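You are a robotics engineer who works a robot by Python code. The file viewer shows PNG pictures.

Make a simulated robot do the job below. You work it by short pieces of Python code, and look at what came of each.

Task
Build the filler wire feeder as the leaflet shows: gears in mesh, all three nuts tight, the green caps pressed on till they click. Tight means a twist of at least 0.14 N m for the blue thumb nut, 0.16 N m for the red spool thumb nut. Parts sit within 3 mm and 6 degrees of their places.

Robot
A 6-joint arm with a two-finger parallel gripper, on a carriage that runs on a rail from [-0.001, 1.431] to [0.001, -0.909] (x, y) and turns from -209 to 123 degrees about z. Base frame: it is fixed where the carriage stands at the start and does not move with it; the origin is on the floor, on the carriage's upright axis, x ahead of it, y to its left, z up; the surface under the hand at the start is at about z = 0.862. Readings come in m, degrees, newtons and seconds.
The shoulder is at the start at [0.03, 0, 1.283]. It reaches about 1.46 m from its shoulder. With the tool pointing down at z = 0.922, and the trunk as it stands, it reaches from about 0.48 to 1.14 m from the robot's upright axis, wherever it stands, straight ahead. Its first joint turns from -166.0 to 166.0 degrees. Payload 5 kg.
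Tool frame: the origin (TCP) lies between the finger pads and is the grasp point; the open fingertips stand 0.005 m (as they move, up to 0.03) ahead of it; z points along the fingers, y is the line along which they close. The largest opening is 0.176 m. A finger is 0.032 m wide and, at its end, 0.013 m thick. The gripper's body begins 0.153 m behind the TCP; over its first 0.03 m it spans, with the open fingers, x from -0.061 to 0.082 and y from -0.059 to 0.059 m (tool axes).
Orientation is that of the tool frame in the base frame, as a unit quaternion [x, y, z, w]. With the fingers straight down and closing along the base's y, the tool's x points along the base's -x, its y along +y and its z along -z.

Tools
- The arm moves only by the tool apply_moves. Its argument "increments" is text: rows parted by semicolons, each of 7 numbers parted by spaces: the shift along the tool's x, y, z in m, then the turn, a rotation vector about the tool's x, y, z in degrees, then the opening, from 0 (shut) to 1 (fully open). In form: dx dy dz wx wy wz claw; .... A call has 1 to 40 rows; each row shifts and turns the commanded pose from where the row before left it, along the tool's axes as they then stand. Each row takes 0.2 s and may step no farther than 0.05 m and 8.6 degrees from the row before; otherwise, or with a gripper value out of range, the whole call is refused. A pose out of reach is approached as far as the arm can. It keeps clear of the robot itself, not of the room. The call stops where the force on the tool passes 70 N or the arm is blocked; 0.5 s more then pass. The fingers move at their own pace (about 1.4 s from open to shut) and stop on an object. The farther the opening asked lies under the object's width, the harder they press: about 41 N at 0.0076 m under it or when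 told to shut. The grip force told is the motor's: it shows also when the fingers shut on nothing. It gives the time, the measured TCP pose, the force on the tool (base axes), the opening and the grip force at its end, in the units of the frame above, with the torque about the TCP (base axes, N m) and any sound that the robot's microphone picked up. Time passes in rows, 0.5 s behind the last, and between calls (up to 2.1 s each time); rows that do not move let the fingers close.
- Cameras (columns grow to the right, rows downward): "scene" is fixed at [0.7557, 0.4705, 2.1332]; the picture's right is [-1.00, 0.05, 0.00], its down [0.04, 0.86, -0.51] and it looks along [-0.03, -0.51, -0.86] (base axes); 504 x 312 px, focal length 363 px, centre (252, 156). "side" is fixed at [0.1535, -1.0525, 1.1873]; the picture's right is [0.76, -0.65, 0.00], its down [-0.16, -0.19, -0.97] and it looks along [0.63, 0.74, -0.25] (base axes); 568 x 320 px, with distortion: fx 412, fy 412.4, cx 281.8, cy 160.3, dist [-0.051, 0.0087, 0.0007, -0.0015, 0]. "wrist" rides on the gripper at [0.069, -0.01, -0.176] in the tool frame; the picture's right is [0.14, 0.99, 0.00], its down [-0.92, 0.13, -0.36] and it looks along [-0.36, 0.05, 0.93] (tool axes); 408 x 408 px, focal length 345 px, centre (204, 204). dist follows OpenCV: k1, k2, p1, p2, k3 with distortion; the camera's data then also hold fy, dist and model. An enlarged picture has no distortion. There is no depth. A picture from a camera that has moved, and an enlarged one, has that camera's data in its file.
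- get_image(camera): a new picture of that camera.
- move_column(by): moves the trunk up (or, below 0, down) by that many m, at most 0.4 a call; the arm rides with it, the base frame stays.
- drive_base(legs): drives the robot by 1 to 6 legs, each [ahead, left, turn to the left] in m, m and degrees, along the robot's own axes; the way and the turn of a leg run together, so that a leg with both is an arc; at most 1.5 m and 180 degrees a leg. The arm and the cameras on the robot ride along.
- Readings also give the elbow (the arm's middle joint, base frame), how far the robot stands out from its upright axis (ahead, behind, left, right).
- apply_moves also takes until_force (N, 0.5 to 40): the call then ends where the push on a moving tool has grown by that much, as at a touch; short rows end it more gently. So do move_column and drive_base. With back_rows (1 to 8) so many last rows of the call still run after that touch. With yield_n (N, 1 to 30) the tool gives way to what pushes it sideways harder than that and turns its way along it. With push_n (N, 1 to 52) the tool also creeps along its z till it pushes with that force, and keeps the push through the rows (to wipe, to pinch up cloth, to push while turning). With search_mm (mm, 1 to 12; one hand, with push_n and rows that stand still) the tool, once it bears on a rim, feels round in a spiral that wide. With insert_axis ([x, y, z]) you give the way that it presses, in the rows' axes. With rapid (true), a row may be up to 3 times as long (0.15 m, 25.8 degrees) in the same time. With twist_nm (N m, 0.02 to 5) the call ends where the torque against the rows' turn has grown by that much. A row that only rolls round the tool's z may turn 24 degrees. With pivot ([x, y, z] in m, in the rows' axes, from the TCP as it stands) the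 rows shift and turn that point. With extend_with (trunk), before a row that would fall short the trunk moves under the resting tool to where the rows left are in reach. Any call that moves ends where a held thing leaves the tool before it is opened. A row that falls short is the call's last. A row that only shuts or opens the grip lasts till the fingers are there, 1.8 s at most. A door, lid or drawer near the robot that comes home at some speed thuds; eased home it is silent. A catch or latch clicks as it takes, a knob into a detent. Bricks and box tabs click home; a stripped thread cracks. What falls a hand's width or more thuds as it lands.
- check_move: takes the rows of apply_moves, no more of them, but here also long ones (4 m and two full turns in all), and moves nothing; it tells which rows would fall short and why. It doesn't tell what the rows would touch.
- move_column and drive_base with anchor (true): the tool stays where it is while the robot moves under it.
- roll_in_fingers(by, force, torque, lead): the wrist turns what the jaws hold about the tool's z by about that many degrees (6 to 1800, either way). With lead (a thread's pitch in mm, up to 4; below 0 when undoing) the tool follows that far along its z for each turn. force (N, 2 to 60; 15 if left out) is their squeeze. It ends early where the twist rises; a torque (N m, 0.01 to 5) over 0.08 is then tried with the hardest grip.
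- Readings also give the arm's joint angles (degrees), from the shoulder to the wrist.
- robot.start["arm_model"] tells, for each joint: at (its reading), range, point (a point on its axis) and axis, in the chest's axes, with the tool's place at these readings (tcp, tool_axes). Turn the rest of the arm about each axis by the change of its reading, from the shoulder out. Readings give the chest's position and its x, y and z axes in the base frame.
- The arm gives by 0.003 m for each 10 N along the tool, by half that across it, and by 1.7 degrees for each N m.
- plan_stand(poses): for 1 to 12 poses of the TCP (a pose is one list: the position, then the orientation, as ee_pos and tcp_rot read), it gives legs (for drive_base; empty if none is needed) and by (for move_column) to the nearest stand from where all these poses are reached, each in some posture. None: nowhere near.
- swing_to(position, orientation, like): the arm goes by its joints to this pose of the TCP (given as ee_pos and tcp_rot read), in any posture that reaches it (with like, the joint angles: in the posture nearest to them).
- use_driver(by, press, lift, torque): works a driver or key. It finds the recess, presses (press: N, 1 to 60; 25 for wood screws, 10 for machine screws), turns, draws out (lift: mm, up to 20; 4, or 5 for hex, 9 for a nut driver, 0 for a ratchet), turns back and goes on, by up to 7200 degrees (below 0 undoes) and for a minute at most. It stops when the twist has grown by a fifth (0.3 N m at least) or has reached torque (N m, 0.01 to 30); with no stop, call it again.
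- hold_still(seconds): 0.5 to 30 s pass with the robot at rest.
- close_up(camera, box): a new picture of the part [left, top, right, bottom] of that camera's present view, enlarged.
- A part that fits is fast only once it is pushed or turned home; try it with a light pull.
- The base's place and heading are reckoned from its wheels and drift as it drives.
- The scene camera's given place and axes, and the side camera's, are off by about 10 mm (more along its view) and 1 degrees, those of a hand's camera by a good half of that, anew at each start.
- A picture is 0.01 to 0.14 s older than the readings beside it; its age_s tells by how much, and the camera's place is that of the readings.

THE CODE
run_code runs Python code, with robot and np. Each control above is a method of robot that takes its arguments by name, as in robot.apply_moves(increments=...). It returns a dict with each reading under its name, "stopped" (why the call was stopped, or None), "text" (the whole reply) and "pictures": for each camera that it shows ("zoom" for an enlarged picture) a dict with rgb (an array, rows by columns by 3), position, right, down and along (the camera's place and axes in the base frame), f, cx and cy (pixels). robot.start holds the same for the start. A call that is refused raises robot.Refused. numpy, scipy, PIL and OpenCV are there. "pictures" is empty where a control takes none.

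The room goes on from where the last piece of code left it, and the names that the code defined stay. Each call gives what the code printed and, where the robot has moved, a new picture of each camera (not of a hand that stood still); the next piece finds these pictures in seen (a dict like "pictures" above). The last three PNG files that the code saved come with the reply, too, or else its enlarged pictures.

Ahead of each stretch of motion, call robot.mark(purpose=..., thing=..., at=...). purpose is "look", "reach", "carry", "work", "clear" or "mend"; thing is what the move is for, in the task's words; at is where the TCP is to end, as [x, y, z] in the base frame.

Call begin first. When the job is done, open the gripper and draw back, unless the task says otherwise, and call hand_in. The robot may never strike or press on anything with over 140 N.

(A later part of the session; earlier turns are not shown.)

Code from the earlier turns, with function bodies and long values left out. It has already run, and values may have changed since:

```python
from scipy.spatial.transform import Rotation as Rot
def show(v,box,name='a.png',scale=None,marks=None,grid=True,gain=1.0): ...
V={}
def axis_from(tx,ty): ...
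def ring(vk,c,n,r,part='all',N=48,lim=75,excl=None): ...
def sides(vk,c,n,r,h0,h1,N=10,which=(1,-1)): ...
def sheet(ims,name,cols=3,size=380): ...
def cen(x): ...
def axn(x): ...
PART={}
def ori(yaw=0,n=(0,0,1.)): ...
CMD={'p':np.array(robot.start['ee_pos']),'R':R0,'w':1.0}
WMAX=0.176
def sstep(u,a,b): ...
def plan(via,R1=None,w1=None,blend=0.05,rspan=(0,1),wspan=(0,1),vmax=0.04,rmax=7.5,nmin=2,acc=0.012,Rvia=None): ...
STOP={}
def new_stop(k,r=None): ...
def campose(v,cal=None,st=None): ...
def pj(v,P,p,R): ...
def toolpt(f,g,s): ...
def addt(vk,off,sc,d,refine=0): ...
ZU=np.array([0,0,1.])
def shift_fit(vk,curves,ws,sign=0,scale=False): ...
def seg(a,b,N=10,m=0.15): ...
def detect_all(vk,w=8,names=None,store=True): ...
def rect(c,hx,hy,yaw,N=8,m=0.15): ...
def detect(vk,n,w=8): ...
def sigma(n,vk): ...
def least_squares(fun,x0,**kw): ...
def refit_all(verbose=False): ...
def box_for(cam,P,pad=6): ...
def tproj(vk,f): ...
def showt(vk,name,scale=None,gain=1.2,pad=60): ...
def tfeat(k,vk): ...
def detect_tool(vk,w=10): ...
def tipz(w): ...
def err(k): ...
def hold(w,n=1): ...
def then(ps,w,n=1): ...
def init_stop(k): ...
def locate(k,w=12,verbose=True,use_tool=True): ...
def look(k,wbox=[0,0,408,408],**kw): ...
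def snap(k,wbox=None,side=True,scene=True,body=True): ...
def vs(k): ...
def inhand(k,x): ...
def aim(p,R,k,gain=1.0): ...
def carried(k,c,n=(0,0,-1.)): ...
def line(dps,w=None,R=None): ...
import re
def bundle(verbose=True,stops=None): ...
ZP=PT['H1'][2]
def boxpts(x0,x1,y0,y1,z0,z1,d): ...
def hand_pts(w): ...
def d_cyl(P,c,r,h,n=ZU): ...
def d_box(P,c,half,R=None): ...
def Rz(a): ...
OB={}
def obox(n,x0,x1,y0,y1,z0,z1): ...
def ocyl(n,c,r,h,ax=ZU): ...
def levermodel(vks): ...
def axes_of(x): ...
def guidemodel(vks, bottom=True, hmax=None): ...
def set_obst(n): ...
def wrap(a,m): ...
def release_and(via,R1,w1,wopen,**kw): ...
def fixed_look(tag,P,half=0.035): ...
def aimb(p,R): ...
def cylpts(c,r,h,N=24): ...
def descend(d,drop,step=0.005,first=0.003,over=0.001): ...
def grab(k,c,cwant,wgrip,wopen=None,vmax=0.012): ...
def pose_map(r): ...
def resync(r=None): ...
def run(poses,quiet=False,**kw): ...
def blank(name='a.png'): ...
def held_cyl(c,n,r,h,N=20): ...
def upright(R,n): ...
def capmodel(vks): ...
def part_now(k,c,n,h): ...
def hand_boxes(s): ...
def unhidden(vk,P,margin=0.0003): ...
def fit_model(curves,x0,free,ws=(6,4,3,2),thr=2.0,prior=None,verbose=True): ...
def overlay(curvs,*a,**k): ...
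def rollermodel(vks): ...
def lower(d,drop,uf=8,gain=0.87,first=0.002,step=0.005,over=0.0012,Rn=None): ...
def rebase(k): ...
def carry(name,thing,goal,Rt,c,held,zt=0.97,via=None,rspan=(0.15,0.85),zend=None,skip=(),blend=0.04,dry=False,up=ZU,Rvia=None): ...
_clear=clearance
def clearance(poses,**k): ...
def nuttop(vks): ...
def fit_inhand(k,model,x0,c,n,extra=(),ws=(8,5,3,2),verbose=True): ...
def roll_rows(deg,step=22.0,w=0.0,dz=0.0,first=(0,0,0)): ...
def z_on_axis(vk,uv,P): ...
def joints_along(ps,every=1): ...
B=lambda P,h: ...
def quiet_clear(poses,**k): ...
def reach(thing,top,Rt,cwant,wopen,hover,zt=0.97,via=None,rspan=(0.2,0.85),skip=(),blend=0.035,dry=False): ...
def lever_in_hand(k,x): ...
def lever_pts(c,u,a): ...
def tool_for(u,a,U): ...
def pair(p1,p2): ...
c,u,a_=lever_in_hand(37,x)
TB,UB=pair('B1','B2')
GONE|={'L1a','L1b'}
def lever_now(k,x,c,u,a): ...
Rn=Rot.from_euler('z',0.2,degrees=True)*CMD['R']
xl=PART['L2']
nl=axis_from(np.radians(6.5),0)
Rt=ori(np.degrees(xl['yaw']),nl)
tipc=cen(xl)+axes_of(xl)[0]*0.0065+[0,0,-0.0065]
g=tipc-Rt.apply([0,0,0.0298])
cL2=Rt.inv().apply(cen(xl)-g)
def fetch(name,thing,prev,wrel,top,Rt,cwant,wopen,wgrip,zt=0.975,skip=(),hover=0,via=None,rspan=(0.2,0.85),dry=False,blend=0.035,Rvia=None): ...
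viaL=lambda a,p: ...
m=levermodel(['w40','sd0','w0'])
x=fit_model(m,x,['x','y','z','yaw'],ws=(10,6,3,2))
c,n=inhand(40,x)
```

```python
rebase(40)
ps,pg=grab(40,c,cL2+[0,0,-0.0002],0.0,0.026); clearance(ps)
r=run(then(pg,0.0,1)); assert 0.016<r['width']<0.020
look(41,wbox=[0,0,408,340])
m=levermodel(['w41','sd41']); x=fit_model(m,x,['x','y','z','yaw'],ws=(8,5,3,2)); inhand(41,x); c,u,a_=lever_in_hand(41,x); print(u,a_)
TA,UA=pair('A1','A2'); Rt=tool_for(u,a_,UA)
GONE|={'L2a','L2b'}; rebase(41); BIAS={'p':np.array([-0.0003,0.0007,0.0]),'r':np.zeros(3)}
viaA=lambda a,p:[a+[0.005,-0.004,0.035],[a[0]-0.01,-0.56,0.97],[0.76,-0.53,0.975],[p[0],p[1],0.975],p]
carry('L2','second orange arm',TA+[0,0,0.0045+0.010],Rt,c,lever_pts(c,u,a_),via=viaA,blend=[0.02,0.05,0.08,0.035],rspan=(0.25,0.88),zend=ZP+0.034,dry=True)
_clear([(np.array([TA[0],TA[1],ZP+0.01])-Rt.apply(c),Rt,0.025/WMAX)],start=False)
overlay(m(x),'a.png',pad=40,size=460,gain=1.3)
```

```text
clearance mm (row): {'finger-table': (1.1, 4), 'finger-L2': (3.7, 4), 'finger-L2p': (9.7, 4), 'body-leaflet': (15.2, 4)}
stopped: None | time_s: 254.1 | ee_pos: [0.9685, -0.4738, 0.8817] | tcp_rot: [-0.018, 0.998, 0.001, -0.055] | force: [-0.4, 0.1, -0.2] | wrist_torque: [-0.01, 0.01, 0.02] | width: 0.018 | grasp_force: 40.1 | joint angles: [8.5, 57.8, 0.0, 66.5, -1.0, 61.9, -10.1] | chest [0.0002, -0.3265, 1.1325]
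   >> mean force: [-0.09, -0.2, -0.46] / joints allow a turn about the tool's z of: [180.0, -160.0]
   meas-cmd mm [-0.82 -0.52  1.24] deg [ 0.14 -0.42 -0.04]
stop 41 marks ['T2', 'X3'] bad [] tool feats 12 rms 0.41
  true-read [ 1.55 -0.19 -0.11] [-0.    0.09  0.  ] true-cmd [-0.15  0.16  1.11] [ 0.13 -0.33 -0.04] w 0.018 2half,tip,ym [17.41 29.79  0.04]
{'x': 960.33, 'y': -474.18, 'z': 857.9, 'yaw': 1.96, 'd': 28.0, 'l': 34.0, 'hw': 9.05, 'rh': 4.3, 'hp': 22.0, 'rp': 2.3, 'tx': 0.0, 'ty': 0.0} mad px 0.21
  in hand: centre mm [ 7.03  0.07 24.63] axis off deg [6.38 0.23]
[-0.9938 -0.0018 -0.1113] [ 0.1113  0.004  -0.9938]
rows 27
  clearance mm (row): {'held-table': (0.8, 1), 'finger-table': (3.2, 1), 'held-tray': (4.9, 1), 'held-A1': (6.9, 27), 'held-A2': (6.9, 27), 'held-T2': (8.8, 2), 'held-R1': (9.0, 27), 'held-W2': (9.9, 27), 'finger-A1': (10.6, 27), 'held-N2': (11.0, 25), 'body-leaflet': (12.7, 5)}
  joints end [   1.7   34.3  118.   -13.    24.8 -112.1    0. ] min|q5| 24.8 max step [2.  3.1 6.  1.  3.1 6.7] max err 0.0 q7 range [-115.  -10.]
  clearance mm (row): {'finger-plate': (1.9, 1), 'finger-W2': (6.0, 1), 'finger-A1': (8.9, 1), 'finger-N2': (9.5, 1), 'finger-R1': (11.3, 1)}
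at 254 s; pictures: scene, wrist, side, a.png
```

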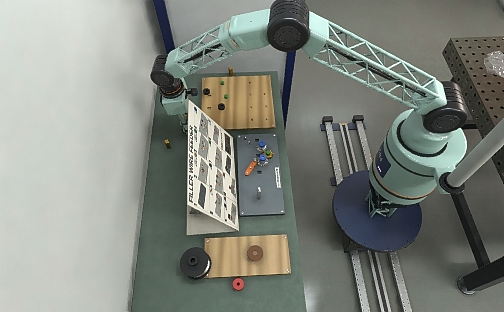

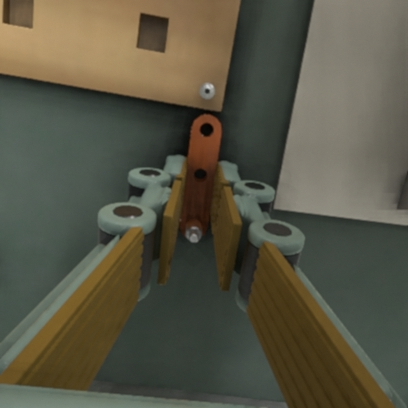

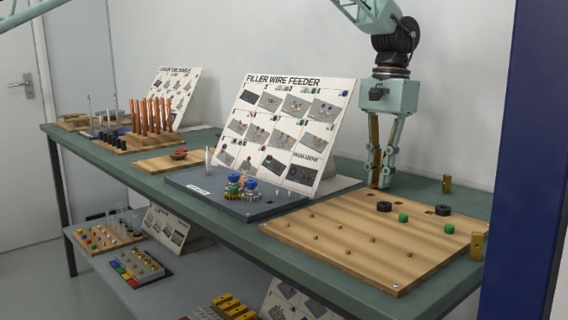

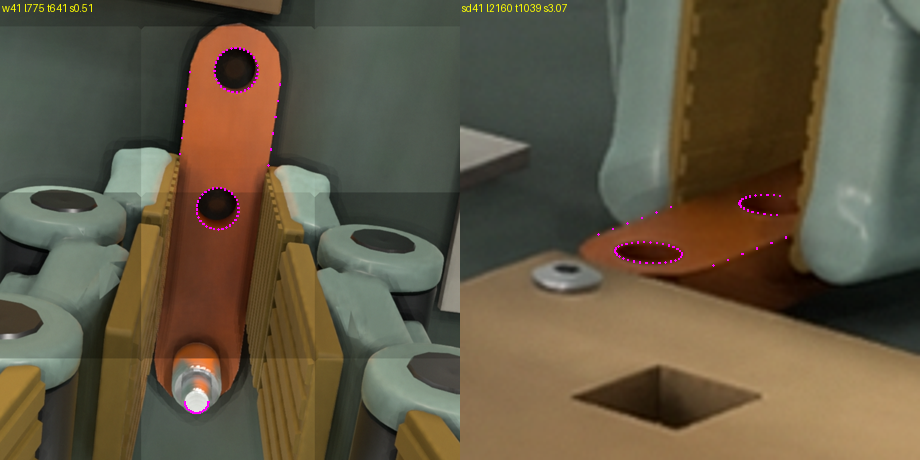

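```python
r=carry('L2','second orange arm',TA+[0,0,0.0045+0.010],Rt,c,lever_pts(c,u,a_),via=viaA,blend=[0.02,0.05,0.08,0.035],rspan=(0.25,0.88),zend=ZP+0.034); look(42)
x=lever_now(42,x,c,u,a_); m=levermodel(vs(42)); x=fit_model(m,x,['x','y','z','yaw','tx','ty'],ws=(6,4,3,2)); inhand(42,x); print('off',(cen(x)-TA)*1000,'yaw off',np.degrees(x['yaw']-np.arctan2(UA[1],UA[0])))
overlay(m(x),'a.png',pad=40,size=460,gain=1.3)
```

```text
rows 27
  clearance mm (row): {'held-table': (0.8, 1), 'finger-table': (3.2, 1), 'held-tray': (4.9, 1), 'held-A1': (6.9, 27), 'held-A2': (6.9, 27), 'held-T2': (8.8, 2), 'held-R1': (9.0, 27), 'held-W2': (9.9, 27), 'finger-A1': (10.6, 27), 'held-N2': (11.0, 25), 'body-leaflet': (12.7, 5)}
  joints end [   1.7   34.3  118.   -13.    24.8 -112.1    0. ] min|q5| 24.8 max step [2.  3.1 6.  1.  3.1 6.7] max err 0.0 q7 range [-115.  -10.]
stopped: None | time_s: 259.9 | ee_pos: [0.7094, -0.3775, 0.9179] | tcp_rot: [0.874, -0.483, 0.046, 0.03] | force: [0.8, 0.1, -0.1] | wrist_torque: [-0.01, 0.02, 0.01] | width: 0.018 | grasp_force: 40.7 | joint angles: [1.5, 34.4, 0.0, 117.8, -13.1, 25.4, -111.8] | chest [0.0003, -0.3264, 1.1325]
   >> joints allow a turn about the tool's z of: [280.0, -60.0]
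   meas-cmd mm [ 0.15 -0.48  1.06] deg [-0.03  0.26 -0.04]
stop 42 marks ['P1', 'P2', 'T1', 'H2', 'g6'] bad [] tool feats 14 rms 0.56
  true-read [ 0.22  0.2  -0.69] [-0.04  0.09 -0.15] true-cmd [-0.51  0.59  0.34] [-0.07  0.35 -0.19] w 0.018 2half,tip,ym [17.75 29.76  0.01]
{'x': 714.43, 'y': -385.59, 'z': 893.32, 'yaw': 121.85, 'd': 28.0, 'l': 34.0, 'hw': 9.05, 'rh': 4.3, 'hp': 22.0, 'rp': 2.3, 'tx': 0.3, 'ty': -0.15} mad px 0.27
  in hand: centre mm [ 6.91  0.08 24.79] axis off deg [6.53 0.38]
off [-0.4394 -0.0789 14.6418] yaw off -0.2134979691410643
at 260 s; pictures: scene, wrist, side, a.png
```

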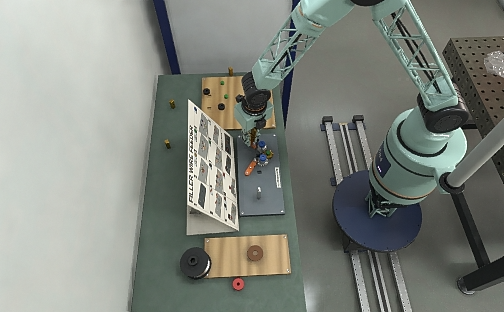

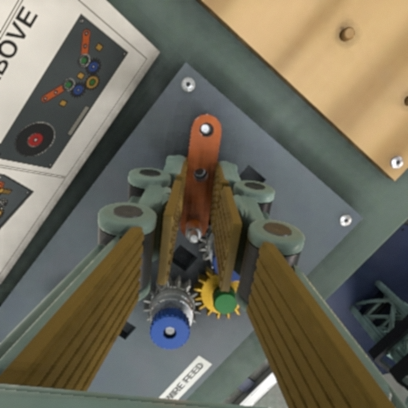

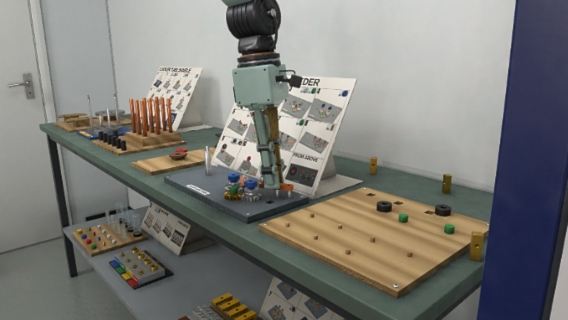

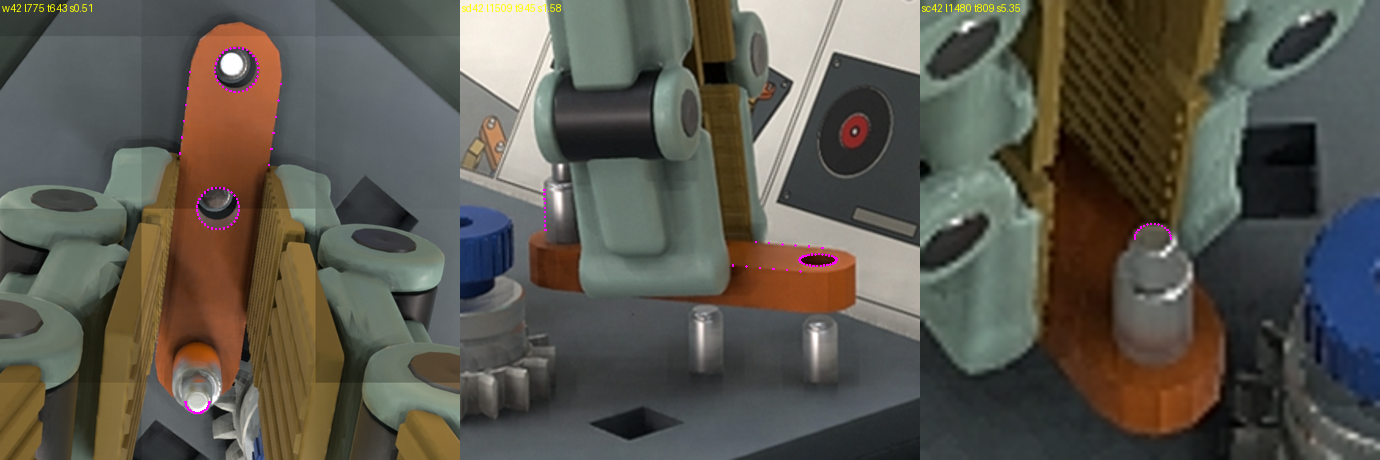

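```python
r=lower(TA-cen(x),cen(x)[2]-0.010-ZP,gain=0.9,first=0.0015,step=0.004); look(43,wbox=[0,0,408,340])
x=lever_now(43,x,c,u,a_); m=levermodel(vs(43)); x=fit_model(m,x,['x','y','z','yaw','tx','ty'],ws=(4,3,2)); inhand(43,x); print('off',(cen(x)-[TA[0],TA[1],ZP])*1000,'yaw off',np.degrees(x['yaw']-np.arctan2(UA[1],UA[0])))
overlay(m(x),'a.png',pad=60,size=460,gain=1.3)
x['z']=ZP+0.01; x['tx']=x['ty']=0; PART['L2']=x; set_obst('L2')
for nm in('L1','L2'):
    P=OB[nm+'p'][1]
    for yaw in(-30,-20,-10,0,10,20,30):
        o=quiet_clear([(np.array([P[0],P[1],ZP+0.024+0.0205]),ori(yaw),0.038/WMAX)],skip=(nm+'p',)); print(nm,yaw,{k[7:]:v[0] for k,v in o.items() if v[0]<8})
```

```text
clearance mm (row): {'finger-plate': (1.1, 1), 'finger-A1': (5.3, 1), 'finger-W2': (7.2, 1)}
stopped: stopped in row 6: the force on the tool changed by as much as was asked; the commanded pose now lies on the row's line, as far along as the tool got | time_s: 261.8 | ee_pos: [0.7097, -0.3785, 0.8983] | tcp_rot: [0.874, -0.483, 0.045, 0.031] | force: [0.3, -0.3, 0.5] | wrist_torque: [0.01, 0.0, -0.03] | width: 0.018 | grasp_force: 40.9 | joint angles: [1.5, 36.0, 0.0, 118.1, -14.1, 23.5, -110.8] | chest [0.0001, -0.3265, 1.1325]
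   >> joints allow a turn about the tool's z of: [280.0, -60.0] / stopped in row 6: the force on the tool changed by as much as was asked; the commanded pose now lies on the row's line, as far along as the tool got
   meas-cmd mm [ 0.05 -1.55  0.  ] deg [-0.07  0.41 -0.05]
stop 43 marks ['P1', 'P2', 'A1', 'A2', 'H2', 'g6'] bad [] tool feats 14 rms 0.75
  true-read [ 0.34  1.02 -0.89] [-0.06  0.02 -0.04] true-cmd [-0.49  0.34 -0.91] [-0.13  0.44 -0.09] w 0.018 2half,tip,ym [18.02 30.03 -0.05]
{'x': 715.02, 'y': -385.76, 'z': 873.69, 'yaw': 121.48, 'd': 28.0, 'l': 34.0, 'hw': 9.05, 'rh': 4.3, 'hp': 22.0, 'rp': 2.3, 'tx': -1.02, 'ty': -0.53} mad px 0.5
  in hand: centre mm [ 7.02 -0.1  24.64] axis off deg [6.17 1.81]
off [ 0.1569 -0.251  10.1851] yaw off -0.5787408962247076
L1 -30 {'R2': -2.4, 'B1': -1.2, 'N1': -0.4, 'W1': 3.6, 'L1': 3.6, 'G': 7.5}
L1 -20 {'B1': -1.6, 'R2': 1.7, 'W1': 3.6, 'L1': 3.6, 'N1': 3.7}
L1 -10 {'B1': -1.6, 'W1': 3.6, 'L1': 3.6, 'R2': 6.0}
L1 0 {'B1': -1.2, 'L1': 3.6, 'W1': 4.3}
L1 10 {'B1': 3.5, 'W1': 3.6, 'L1': 3.6, 'R2': 5.2, 'N1': 7.2}
L1 20 {'R2': 0.9, 'N1': 2.9, 'W1': 3.6, 'L1': 3.6, 'B1': 7.7}
L1 30 {'R2': -3.1, 'N1': -1.1, 'W1': 3.6, 'L1': 3.7, 'SL': 7.2}
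L2 -30 {'R1': -2.3, 'N2': -0.3, 'W2': 3.6, 'L2': 3.6}
L2 -20 {'R1': 1.7, 'W2': 3.6, 'L2': 3.6, 'N2': 3.7, 'A1': 6.8}
L2 -10 {'A1': 2.8, 'W2': 3.6, 'L2': 3.6, 'R1': 6.0}
L2 0 {'A1': -1.7, 'L2': 3.6, 'W2': 4.7}
L2 10 {'A1': -1.7, 'W2': 3.6, 'L2': 3.6, 'R1': 5.9, 'N2': 7.9}
L2 20 {'A1': -1.7, 'R1': 1.7, 'W2': 3.6, 'L2': 3.6, 'N2': 3.7}
L2 30 {'R1': -2.4, 'A1': -1.7, 'N2': -0.4, 'W2': 3.6, 'L2': 3.6}
at 262 s; pictures: scene, wrist, side, a.png
```

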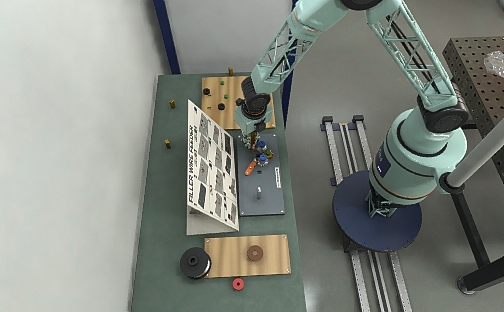

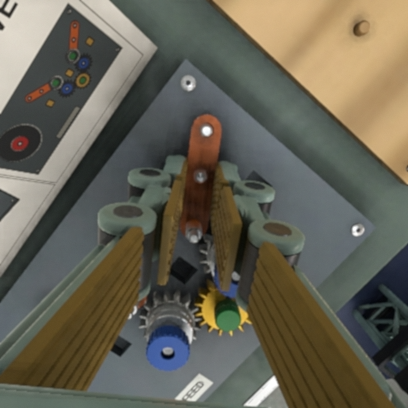

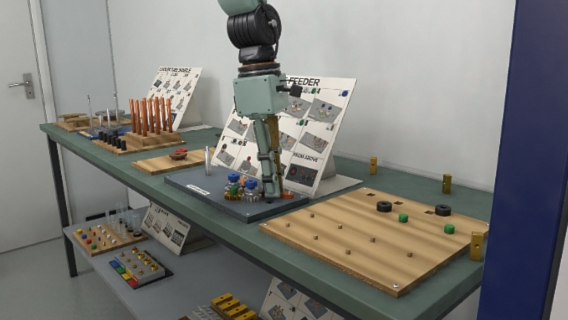

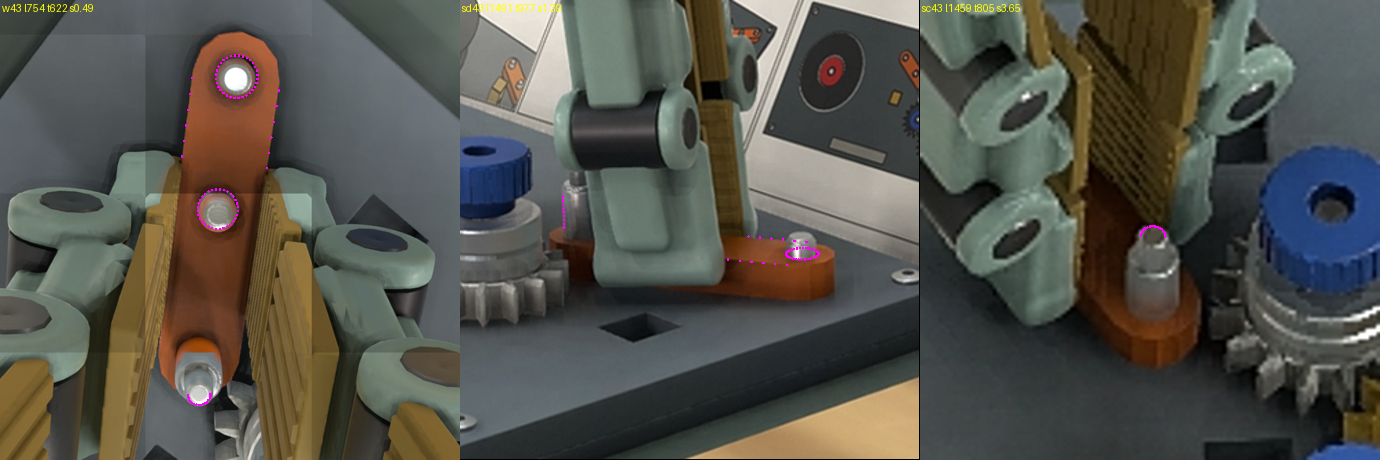

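```python
rebase(43); BIAS={'p':np.array([0.0005,0,0.0]),'r':np.zeros(3)}
cK=np.array([0,0,tipz(0.031)-0.0092])
r=fetch('K1','black roller','second orange arm',0.025,cen(PART['K1']),ori(-10),cK,0.041,0.0,skip=('L2',),rspan=(0.2,0.9)); assert 0.028<r['width']<0.033
look(44,wbox=[60,60,340,340])
def blackmodel(vks):
    def f(x):
        c=cen(x); n=axn(x); out=[]
        for vk in vks:
            if V[vk].cam=='wrist':
                out.append(ring(vk,c,n,x['rh'],'near',lim=80)); out.append(ring(vk,c-n*x['ht'],n,x['r'],'far',lim=65)); out.append(ring(vk,c-n*x['h'],n,x['r'],'near',lim=50))
            else:
                out.append(ring(vk,c-n*x['ht'],n,x['r'],'far',lim=85)); out.append(ring(vk,c-n*x['h'],n,x['r'],'near',lim=75)); out.append(sides(vk,c,n,x['r'],-0.001,-0.013))
        return out
    return f
x=dict(PART['K1'],ht=0.0005,h=0.0136,rh=0.0058,r=0.0155); m=blackmodel(vs(44)); x=fit_model(m,x,['x','y'],ws=(20,10),verbose=False); x=fit_model(m,x,['x','y','z','rh','h'],ws=(6,4,3,2)); c,n=inhand(44,x); xk=dict(x)
overlay(m(x),'a.png',pad=40,size=460,gain=2.2)
def pin_now(nm,vks):
    P=OB[nm+'p'][1].copy(); x=dict(zip('xyz',P))
    def f(x):
        c=cen(x); out=[]
        for vk in vks:
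            out.append(ring(vk,c-[0,0,.0003],ZU,0.0023,'far',N=32,lim=88)); out.append(sides(vk,c,ZU,0.003,-0.0015,-0.0055,N=6)); out.append(sides(vk,c,ZU,0.005,-0.009,-0.02,N=8))
        return out
    x=fit_model(f,x,['x','y'],ws=(4,3,2)); print(nm,'pin moved',(cen(x)-P)*1000); return cen(x),f(x)
vk=fixed_look('t',[0.7,-0.324,0.885],0.05)
PA,cv=pin_now('L2',vk); PB,cv2=pin_now('L1',vk); overlay(cv+cv2,'b.png',pad=20,size=640,gain=1.2)
```

```text
rows 25
  clearance mm (row): {'finger-plate': (1.9, 1), 'finger-tray': (4.6, 26), 'finger-K1': (4.8, 25), 'finger-W2': (6.3, 1), 'finger-A1': (6.4, 1), 'finger-L2p': (7.8, 1), 'finger-N2': (9.8, 1), 'finger-R1': (11.6, 1)}
  joints end [18.2 45.9 92.9  0.  41.2 -8.1  0. ] min|q5| 23.5 max step [1.5 1.9 2.  1.3 3.4 6.2] max err 0.0 q7 range [-115.   -8.]
  clearance mm (row): {'finger-tray': (4.6, 1), 'finger-K1': (4.9, 1)}
stopped: None | time_s: 268.7 | ee_pos: [0.8308, -0.5909, 0.8949] | tcp_rot: [0.085, 0.996, 0.002, 0.003] | force: [-0.2, 0.5, -1.1] | wrist_torque: [0.01, 0.02, -0.01] | width: 0.031 | grasp_force: 40.5 | joint angles: [18.3, 45.9, 0.0, 92.8, 0.3, 41.1, -8.7] | chest [0.0002, -0.3265, 1.1325]
   >> mean force: [0.12, 0.32, -0.33] / joints allow a turn about the tool's z of: [180.0, -160.0]
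   meas-cmd mm [ 1.76 -2.98 -0.13] deg [ 0.2  -0.36  0.24]
stop 44 marks ['X2'] bad [] tool feats 12 rms 0.45
  true-read [0.39 0.31 0.61] [-0.06  0.18  0.03] true-cmd [ 1.28 -1.8   0.45] [ 0.14 -0.18  0.27] w 0.031 2half,tip,ym [30.47 30.72 -0.07]
{'x': 829.92, 'y': -590.28, 'z': 873.99, 'r': 15.5, 'h': 14.21, 'rh': 6.17, 'tx': 0.0, 'ty': 0.0, 'ht': 0.5} mad px 0.29
  in hand: centre mm [ 1.36  0.02 21.52] axis off deg [-0.15  0.16]
{'x': 696.76, 'y': -357.05, 'z': 895.5} mad px 0.14
L2 pin moved [-0.5091 -0.28    0.    ]
{'x': 696.52, 'y': -291.18, 'z': 895.5} mad px 0.21
L1 pin moved [-0.0667  0.0184  0.    ]
at 269 s; pictures: scene, wrist, side, a.png, b.png
```

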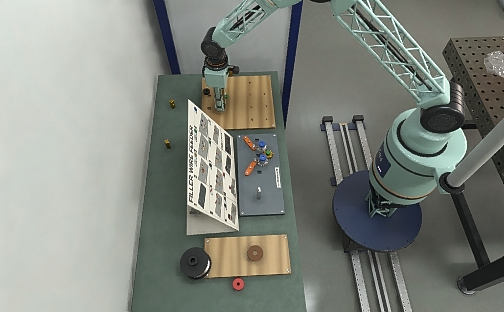

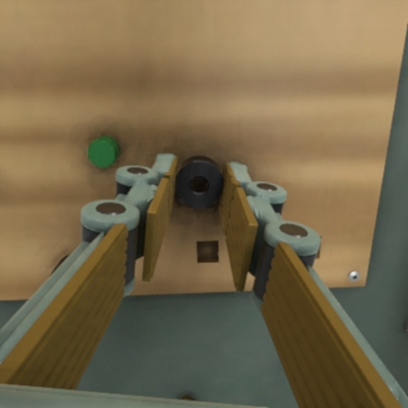

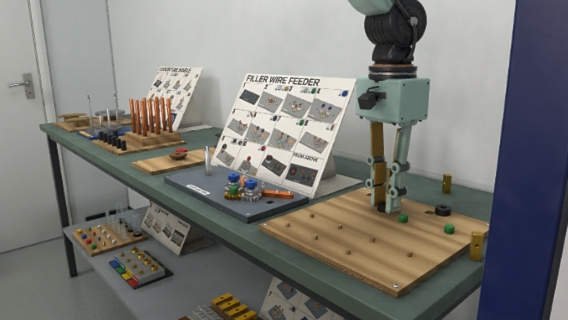

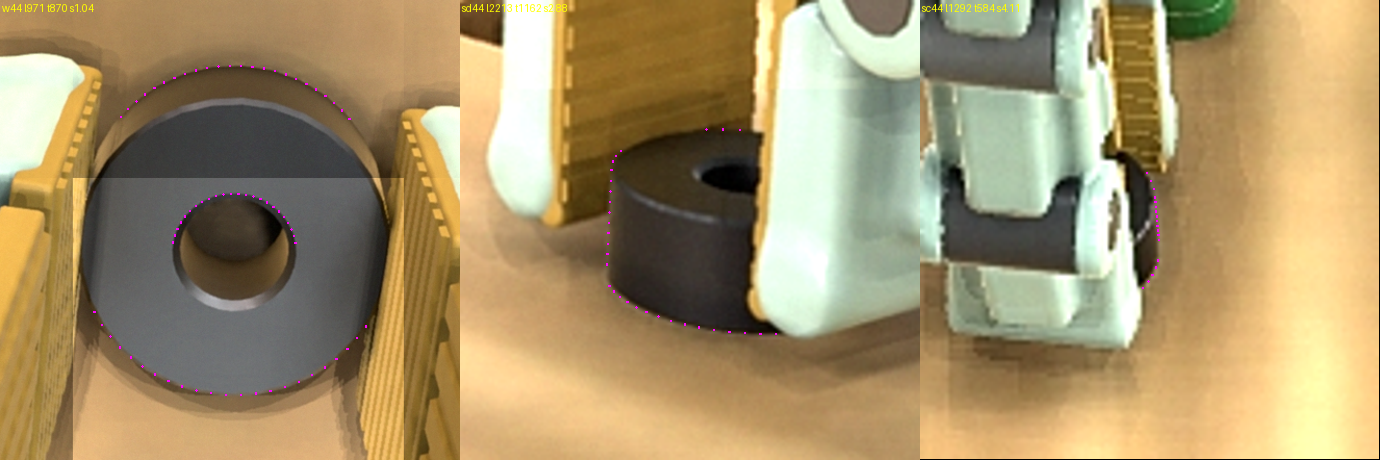

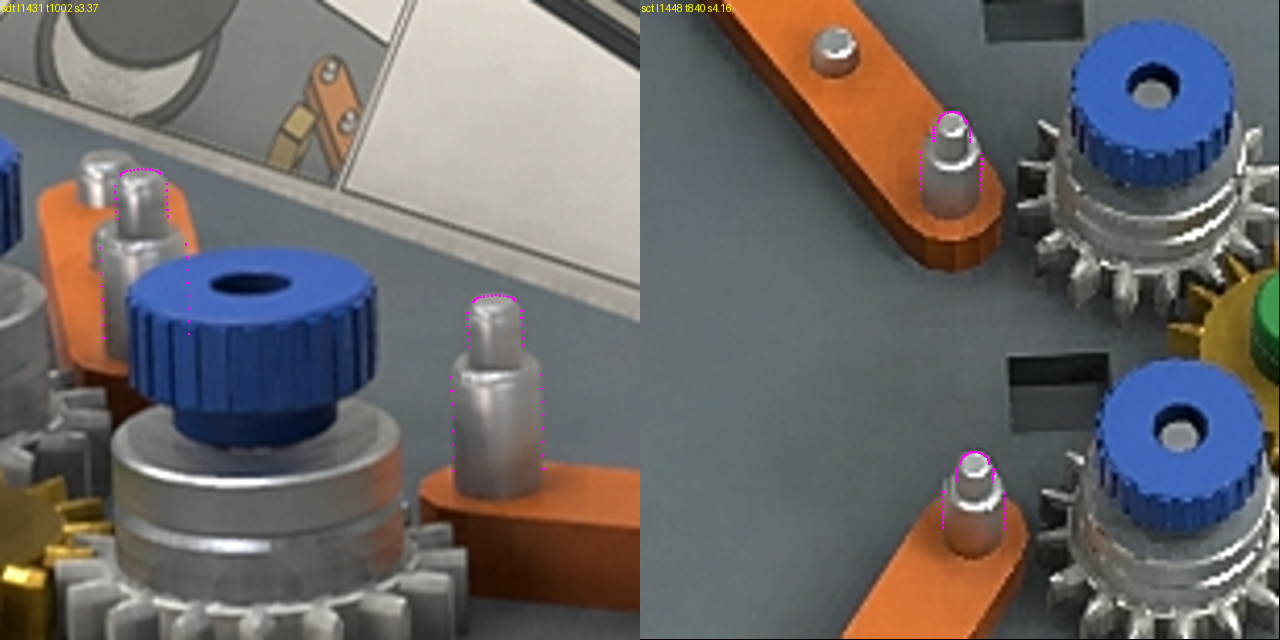

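```python
OB['L2p']=('c',PA,.005,.022,ZU); OB['L1p']=('c',PB,.005,.022,ZU)
rebase(44); BIAS={'p':np.array([-0.0008,0.0015,-0.0005]),'r':np.zeros(3)}
r=carry('K1','black roller',B(PA,0.043+0.014),upright(STOP[44]['R'],n),c,cylpts(c,.0155,.014),zt=0.975,zend=ZP+0.0455); look(45)
x,c45=fit_inhand(45,blackmodel(['w45']),xk,c,n); print('off',(cen(x)-PA)*1000)
overlay(blackmodel(vs(45))(x),'a.png',pad=40,size=460,gain=2.0)
```

```text
rows 15
  clearance mm (row): {'held-tray': (0.8, 1), 'held-N2': (5.6, 15), 'finger-tray': (5.7, 1), 'finger-N2': (11.5, 15)}
  joints end [  2.8  32.6 116.4   0.3  30.8   6.7   0. ] min|q5| 30.8 max step [2.5 2.4 4.1 0.  2.2 2.5] max err 0.0 q7 range [-9.  7.]
stopped: None | time_s: 272.2 | ee_pos: [0.6981, -0.3574, 0.9422] | tcp_rot: [0.085, 0.996, 0.002, 0.003] | force: [0.3, 0.8, 0.5] | wrist_torque: [0.01, -0.02, -0.04] | width: 0.031 | grasp_force: 40.8 | joint angles: [2.7, 32.5, 0.0, 116.7, 0.3, 30.5, 6.8] | chest [0.0001, -0.3265, 1.1325]
   >> joints allow a turn about the tool's z of: [160.0, -180.0]
   meas-cmd mm [ 0.14  0.58 -0.29] deg [ 0.06 -0.18 -0.03]
Traceback (most recent call last):
  File "code87", line 4, in <module>
    r=carry('K1','black roller',B(PA,0.043+0.014),upright(STOP[44]['R'],n),c,cylpts(c,.0155,.014),zt=0.975,zend=ZP+0.0455); look(45)
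                                                                                                                            ~~~~^^^^
  File "code32", line 37, in look
    init_stop(k); snap(k,wbox,**kw); locate(k)
                  ~~~~^^^^^^^^^^^^^
  File "code32", line 40, in snap
    V[f'w{k}']=mosaic('wrist',wbox); V[f'w{k}'].stop=k
               ~~~~~~^^^^^^^^^^^^^^
  File "code8", line 30, in mosaic
    im=cv2.warpAffine(p['rgb'],M,(W*k,H*k),flags=cv2.INTER_CUBIC,borderMode=cv2.BORDER_REPLICATE)
       ^^^^^^^^^^^^^^
AttributeError: 'list' object has no attribute 'warpAffine'
at 272 s; pictures: scene, wrist, side, 2480_zoom.png
```

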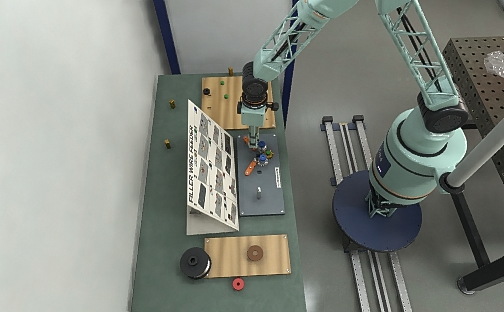

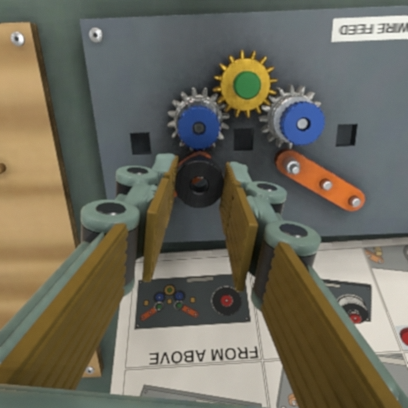

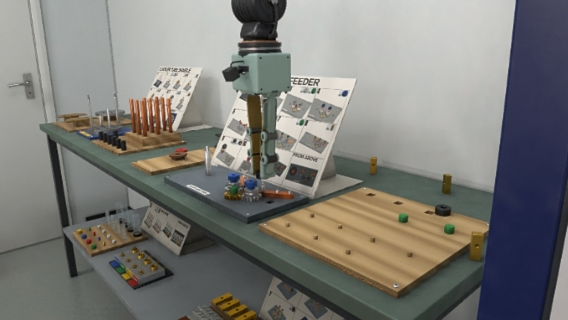

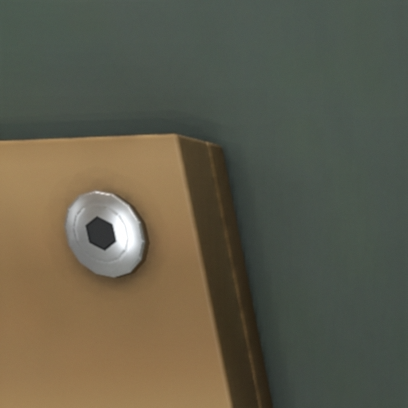

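```python
import cv2
for k in list(V):
    mm=re.fullmatch(r'(w|sd|sc)(\d+)',k)
    if mm and 13<=int(mm.group(2))<43: V[k].rgb=np.zeros((1,1,3),np.uint8)
look(45)
x,c45=fit_inhand(45,blackmodel(['w45']),xk,c,n); print('off',(cen(x)-PA)*1000)
overlay(blackmodel(vs(45))(x),'a.png',pad=40,size=460,gain=2.0)
```

```text
stop 45 marks ['P1', 'T1', 'T2', 'SR', 'SL', 'B1', 'B2', 'H1', 'H2', 'H3'] bad [] tool feats 12 rms 0.67
  true-read [-0.89 -0.65  0.06] [-0.03  0.12 -0.04] true-cmd [-1.62  0.8  -0.26] [ 0.03 -0.06 -0.07] w 0.031 2half,tip,ym [30.74 30.8  -0.1 ]
  stop 45 in hand [ 1.34  0.01 21.52] {}
off [-0.7829 -0.7045 25.2386]
at 272 s; pictures: a.png
```

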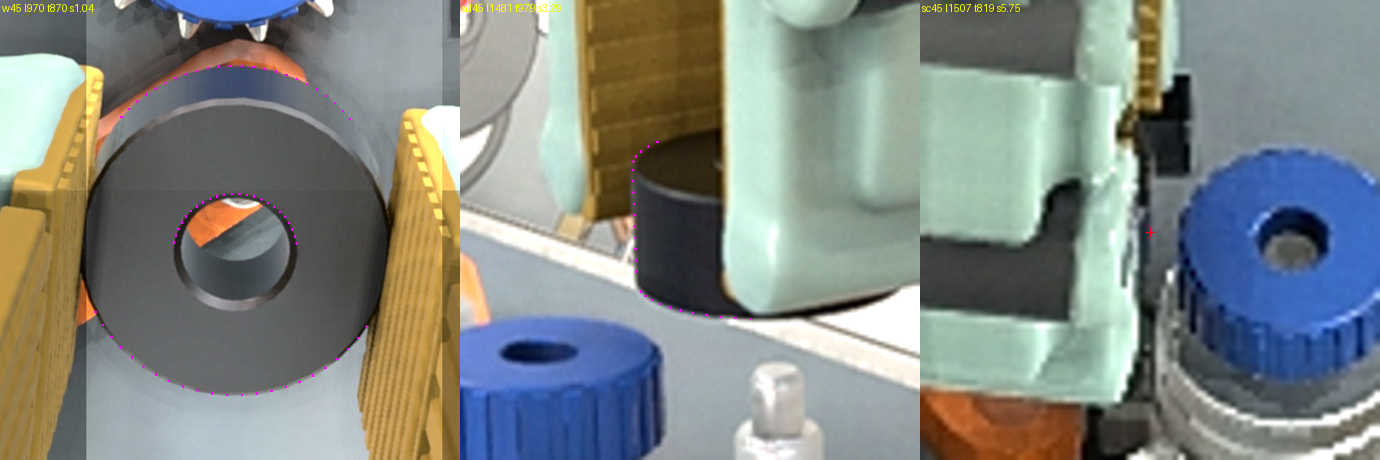

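```python
rebase(45)
r=lower(PA-cen(x),cen(x)[2]-0.024-ZP,gain=0.9,first=0.003); look(46,wbox=[0,0,408,340])
x,_=fit_inhand(46,blackmodel(['w46']),xk,c,n); print('off',(cen(x)-B(PA,0))*1000)
sheet([show(V['w46'],[960,800,1440,1280],None,1.33,gain=1.8),show(V['sd46'],[1440,1000,1660,1220],None,2.9,gain=1.4)],'a.png',2,640)
```

```text
clearance mm (row): {'finger-A1': (1.9, 1), 'finger-W2': (3.7, 1), 'finger-L2': (3.7, 1), 'finger-R1': (5.1, 1), 'finger-N2': (7.1, 1)}
stopped: None | time_s: 274.1 | ee_pos: [0.6999, -0.3567, 0.9096] | tcp_rot: [0.085, 0.996, 0.002, 0.002] | force: [-0.8, 1.0, 2.0] | wrist_torque: [0.01, 0.05, -0.02] | width: 0.031 | grasp_force: 40.0 | joint angles: [2.6, 35.2, 0.0, 117.1, 0.4, 27.5, 6.8] | chest [0.0001, -0.3265, 1.1325]
   >> joints allow a turn about the tool's z of: [160.0, -180.0]
   meas-cmd mm [ 2.86 -0.16  1.8 ] deg [ 0.04 -0.01  0.04]
stop 46 marks ['P1', 'SL', 'B1', 'B2', 'H1', 'H2', 'H3'] bad [('H2', [-1.7, -0.6])] tool feats 12 rms 0.58
  true-read [-0.41 -0.36 -0.07] [-0.03  0.09 -0.03] true-cmd [1.57 0.35 1.71] [0.   0.08 0.01] w 0.031 2half,tip,ym [30.47 30.74 -0.05]
  stop 46 in hand [ 1.35  0.03 21.52] {}
off [ 1.4618  0.3107 24.5094]
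at 274 s; pictures: scene, wrist, side, a.png
```

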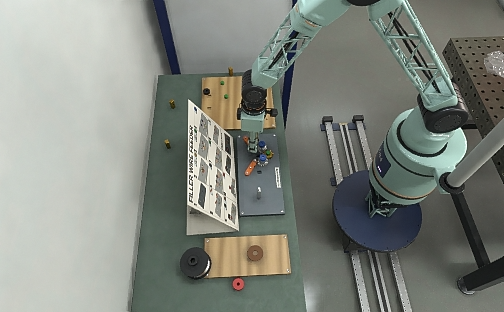

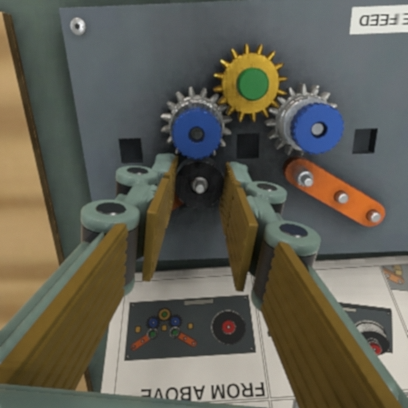

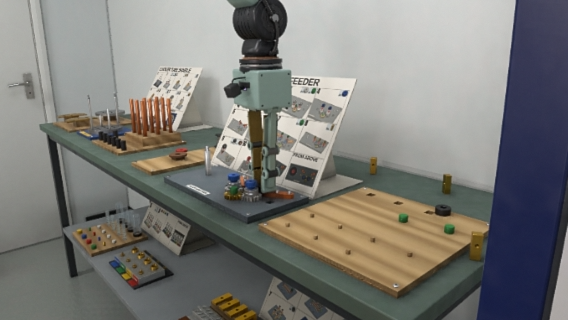

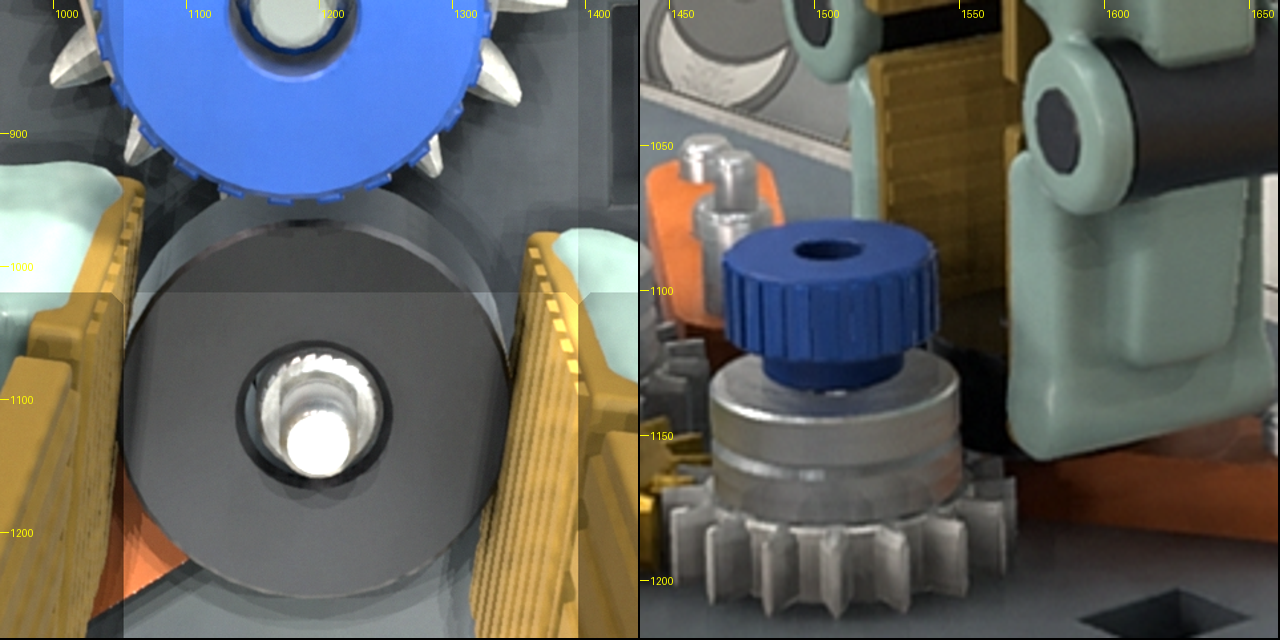

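```python
ocyl('K1',B(cen(x),.024),.0155,.014)
rebase(46); BIAS={'p':np.array([0.0003,-0.001,-0.0005]),'r':np.zeros(3)}
r=fetch('K2','second black roller','black roller',0.038,cen(PART['K2']),ori(10),cK,0.041,0.0,skip=('K1',)); assert 0.028<r['width']<0.033
look(47,wbox=[60,60,340,340])
x=dict(xk); x.update(zip('xyz',cen(PART['K2']))); m=blackmodel(vs(47)); x=fit_model(m,x,['x','y'],ws=(24,12),verbose=False); x=fit_model(m,x,['x','y','z'],ws=(6,4,3,2)); c,n=inhand(47,x)
ims=overlay(m(x),None,pad=40,size=460,gain=2.2)
rebase(47); BIAS={'p':np.array([-0.0012,0.001,-0.0005]),'r':np.zeros(3)}
r=carry('K2','second black roller',B(PB,0.043+0.014),upright(STOP[47]['R'],n),c,cylpts(c,.0155,.014),zt=0.975,zend=ZP+0.0455,via=lambda a,p:[[a[0],a[1],0.97],[0.73,-0.47,0.978],[p[0],p[1],0.978],p],blend=[0.04,0.1,0.03]); look(48)
x,c48=fit_inhand(48,blackmodel(['w48']),xk,c,n); print('off',(cen(x)-PB)*1000)
sheet(ims+overlay(blackmodel(vs(48))(x),None,pad=40,size=460,gain=2.0),'a.png',3,460)
```

```text
rows 17
  clearance mm (row): {'finger-A1': (0.4, 1), 'finger-K2': (3.9, 17), 'finger-tray': (5.0, 18), 'finger-L2': (5.1, 1), 'finger-W2': (5.2, 1), 'finger-R1': (6.6, 1), 'finger-N2': (8.6, 1), 'finger-L2p': (11.1, 1)}
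  joints end [ 22.2  52.7  76.4   0.   50.9 -32.2   0. ] min|q5| 27.5 max step [2.5 2.7 5.2 0.  3.2 4.8] max err 0.0 q7 range [-32.   7.]
  clearance mm (row): {'finger-tray': (4.5, 1), 'finger-K2': (4.9, 1)}
stopped: None | time_s: 279.1 | ee_pos: [0.8985, -0.6803, 0.8976] | tcp_rot: [-0.089, 0.996, -0.003, 0.002] | force: [0.0, -0.6, 0.5] | wrist_torque: [-0.01, 0.02, 0.0] | width: 0.0313 | grasp_force: 40.8 | joint angles: [22.1, 52.5, 0.0, 76.9, -0.3, 50.3, -32.0] | chest [0.0002, -0.3265, 1.1325]
   >> mean force: [-0.03, 0.06, -0.22] / joints allow a turn about the tool's z of: [200.0, -140.0]
   meas-cmd mm [1.28 0.06 2.18] deg [-0.32 -0.26  0.21]
stop 47 marks [] bad [] tool feats 12 rms 0.63
  true-read [-0.14 -1.1  -1.97] [-0.09 -0.02 -0.07] true-cmd [ 0.26 -0.16  0.19] [-0.41 -0.28  0.14] w 0.0313 2half,tip,ym [31.16 30.78  0.16]
{'x': 898.53, 'y': -681.53, 'z': 873.82, 'r': 15.5, 'h': 14.21, 'rh': 6.17, 'tx': 0.0, 'ty': 0.0, 'ht': 0.5} mad px 0.21
  in hand: centre mm [-0.07  0.01 21.82] axis off deg [-0.2  -0.45]
rows 20
  clearance mm (row): {'held-tray': (0.6, 1), 'finger-tray': (5.7, 1), 'held-N1': (5.8, 20), 'finger-N1': (9.7, 20)}
  joints end [ -3.2  32.5 116.6  -0.8  30.6  -6.2   0. ] min|q5| 30.6 max step [3.1 2.8 5.5 0.1 2.8 3.1] max err 0.0 q7 range [-32.  -6.]
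stopped: None | time_s: 283.6 | ee_pos: [0.6968, -0.2906, 0.9443] | tcp_rot: [-0.088, 0.996, -0.001, 0.001] | force: [-0.2, 0.2, -0.4] | wrist_torque: [-0.01, 0.0, 0.02] | width: 0.0313 | grasp_force: 40.6 | joint angles: [-3.2, 32.4, 0.0, 116.5, -0.2, 31.0, -6.8] | chest [0.0002, -0.3265, 1.1325]
   >> joints allow a turn about the tool's z of: [180.0, -160.0]
   meas-cmd mm [0.13 0.57 1.51] deg [ 0.31  0.15 -0.04]
stop 48 marks ['P2', 'SR', 'A1', 'A2', 'H1', 'H2', 'H3'] bad [] tool feats 12 rms 0.54
  true-read [-0.01 -0.1   1.01] [0.03 0.09 0.01] true-cmd [-0.75  1.34  2.5 ] [ 0.34  0.24 -0.03] w 0.0313 2half,tip,ym [30.75 30.73  0.09]
  stop 48 in hand [-0.11 -0.02 21.82] {}
off [ 0.3949  0.4472 27.9952]
at 284 s; pictures: scene, wrist, side, a.png
```

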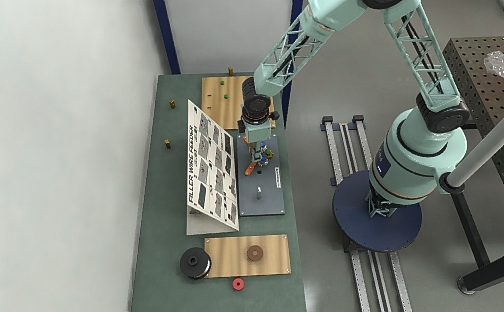

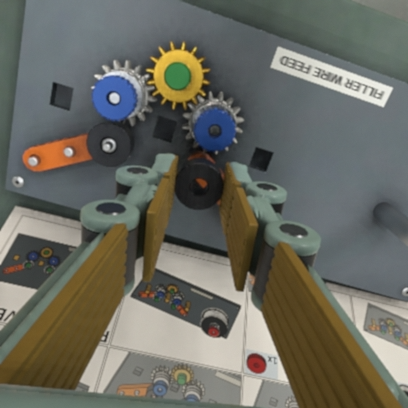

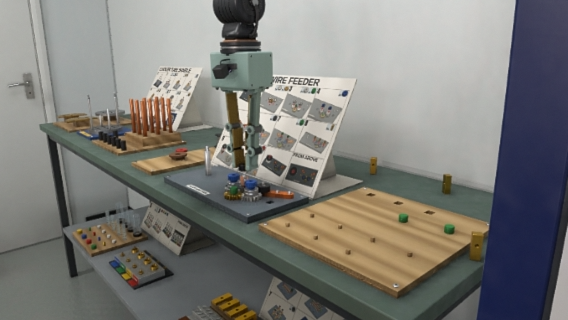

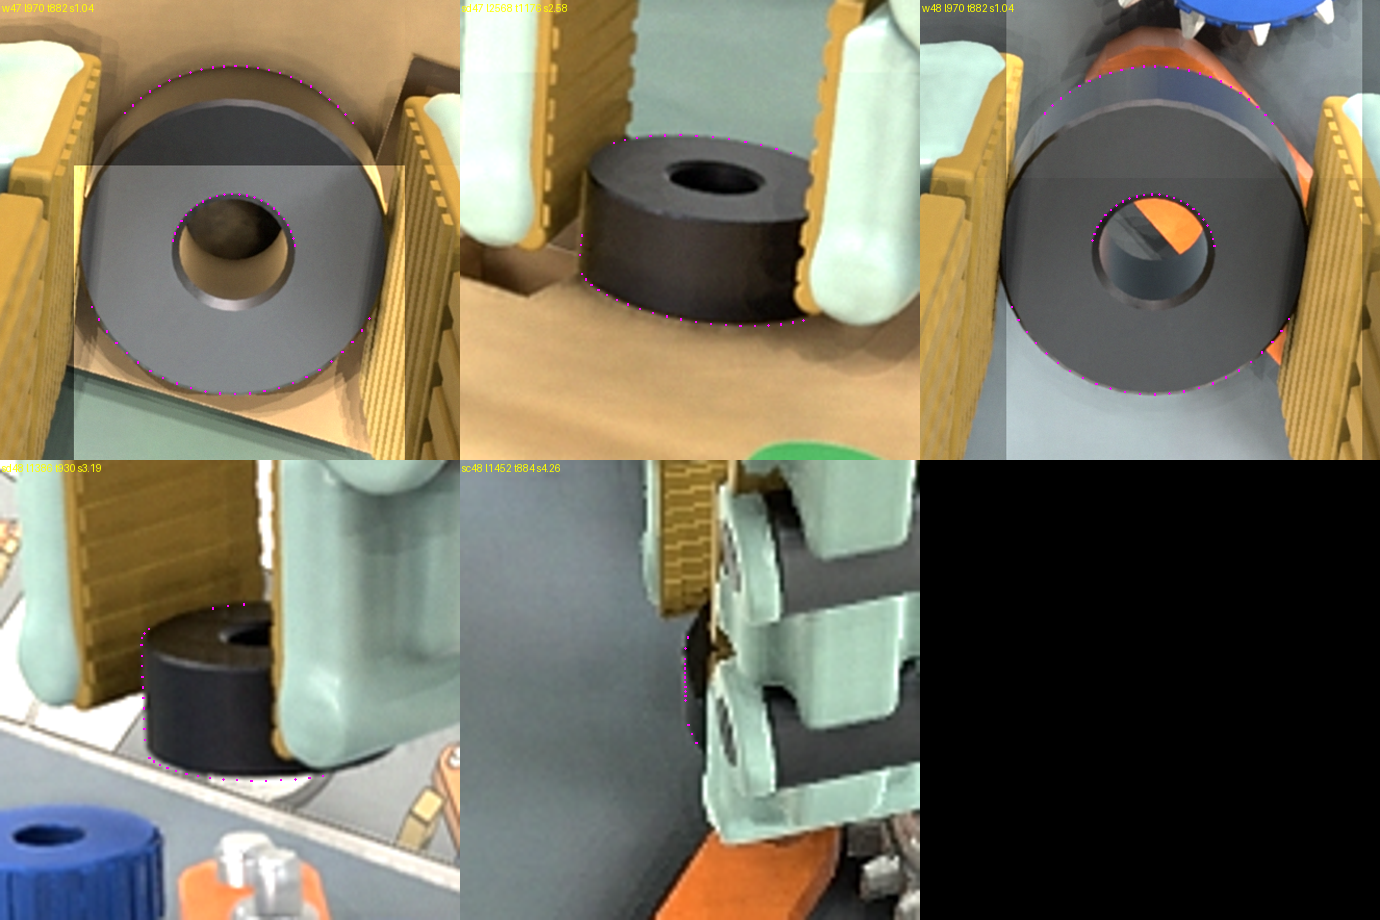

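```python
rebase(48)
r=lower(PB-cen(x)+[-0.0002,0,0],cen(x)[2]-0.024-ZP,gain=0.9,first=0.003); look(49,wbox=[0,0,408,340])
x,_=fit_inhand(49,blackmodel(['w49']),xk,c,n); print('off',(cen(x)-B(PB,0))*1000)
sheet([show(V['w49'],[960,800,1440,1280],None,1.33,gain=1.8),show(V['sd49'],[1340,980,1660,1220],None,2,gain=1.4)],'a.png',2,640)
ocyl('K2',B(cen(x),.024),.0155,.014)
for nm in('L1','L2'):
    P=OB[nm+'p'][1]
    for yaw in(-15,-8,0,8,15):
        o=quiet_clear([(np.array([P[0],P[1],ZP+0.0377+0.021]),ori(yaw),0.025/WMAX)],skip=(nm+'p',)); print(nm,yaw,{k[7:]:v[0] for k,v in o.items() if v[0]<8})
```

```text
clearance mm (row): {'finger-R2': (3.0, 1), 'finger-B1': (3.8, 1), 'finger-W1': (4.0, 1), 'finger-L1': (4.0, 1), 'finger-N1': (5.1, 1)}
stopped: stopped in row 8: the force on the tool changed by as much as was asked; the commanded pose now lies on the row's line, as far along as the tool got | time_s: 285.9 | ee_pos: [0.6969, -0.2927, 0.9097] | tcp_rot: [-0.088, 0.996, -0.001, 0.001] | force: [0.4, 0.7, -0.4] | wrist_torque: [0.01, -0.01, -0.02] | width: 0.0313 | grasp_force: 40.4 | joint angles: [-3.1, 35.1, 0.0, 117.4, -0.3, 27.4, -6.8] | chest [0.0002, -0.3265, 1.1325]
   >> joints allow a turn about the tool's z of: [180.0, -160.0] / stopped in row 8: the force on the tool changed by as much as was asked; the commanded pose now lies on the row's line, as far along as the tool got
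   meas-cmd mm [ 1.52 -2.47  0.  ] deg [-0.03 -0.09 -0.01]
stop 49 marks ['SR', 'SL', 'A1', 'A2', 'H1', 'H2'] bad [('H2', [1.9, -0.0])] tool feats 12 rms 0.62
  true-read [ 0.36  0.64 -0.31] [-0.03  0.01  0.02] true-cmd [ 1.   -0.96 -0.34] [-0.06 -0.08  0.01] w 0.0313 2half,tip,ym [30.79 30.73  0.14]
  stop 49 in hand [-0.13 -0.01 21.82] {}
off [ 0.9128 -0.9287 24.0713]
L1 -15 {'N1': 2.9, 'K2': 4.6, 'R2': 4.7}
L1 -8 {'K2': 4.6, 'N1': 5.1, 'R2': 5.5}
L1 0 {'K2': 4.6, 'R2': 6.9, 'N1': 7.1}
L1 8 {'N1': 4.5, 'K2': 4.6, 'R2': 5.2}
L1 15 {'N1': 2.4, 'K2': 4.6, 'R2': 4.6}
L2 -15 {'N2': 3.0, 'K1': 4.6, 'R1': 4.7}
L2 -8 {'K1': 4.6, 'N2': 5.1, 'R1': 5.5}
L2 0 {'K1': 4.6, 'R1': 7.0, 'N2': 7.4}
L2 8 {'K1': 4.6, 'N2': 4.7, 'R1': 5.3}
L2 15 {'N2': 2.7, 'K1': 4.6, 'R1': 4.6}
at 286 s; pictures: scene, wrist, side, a.png
```

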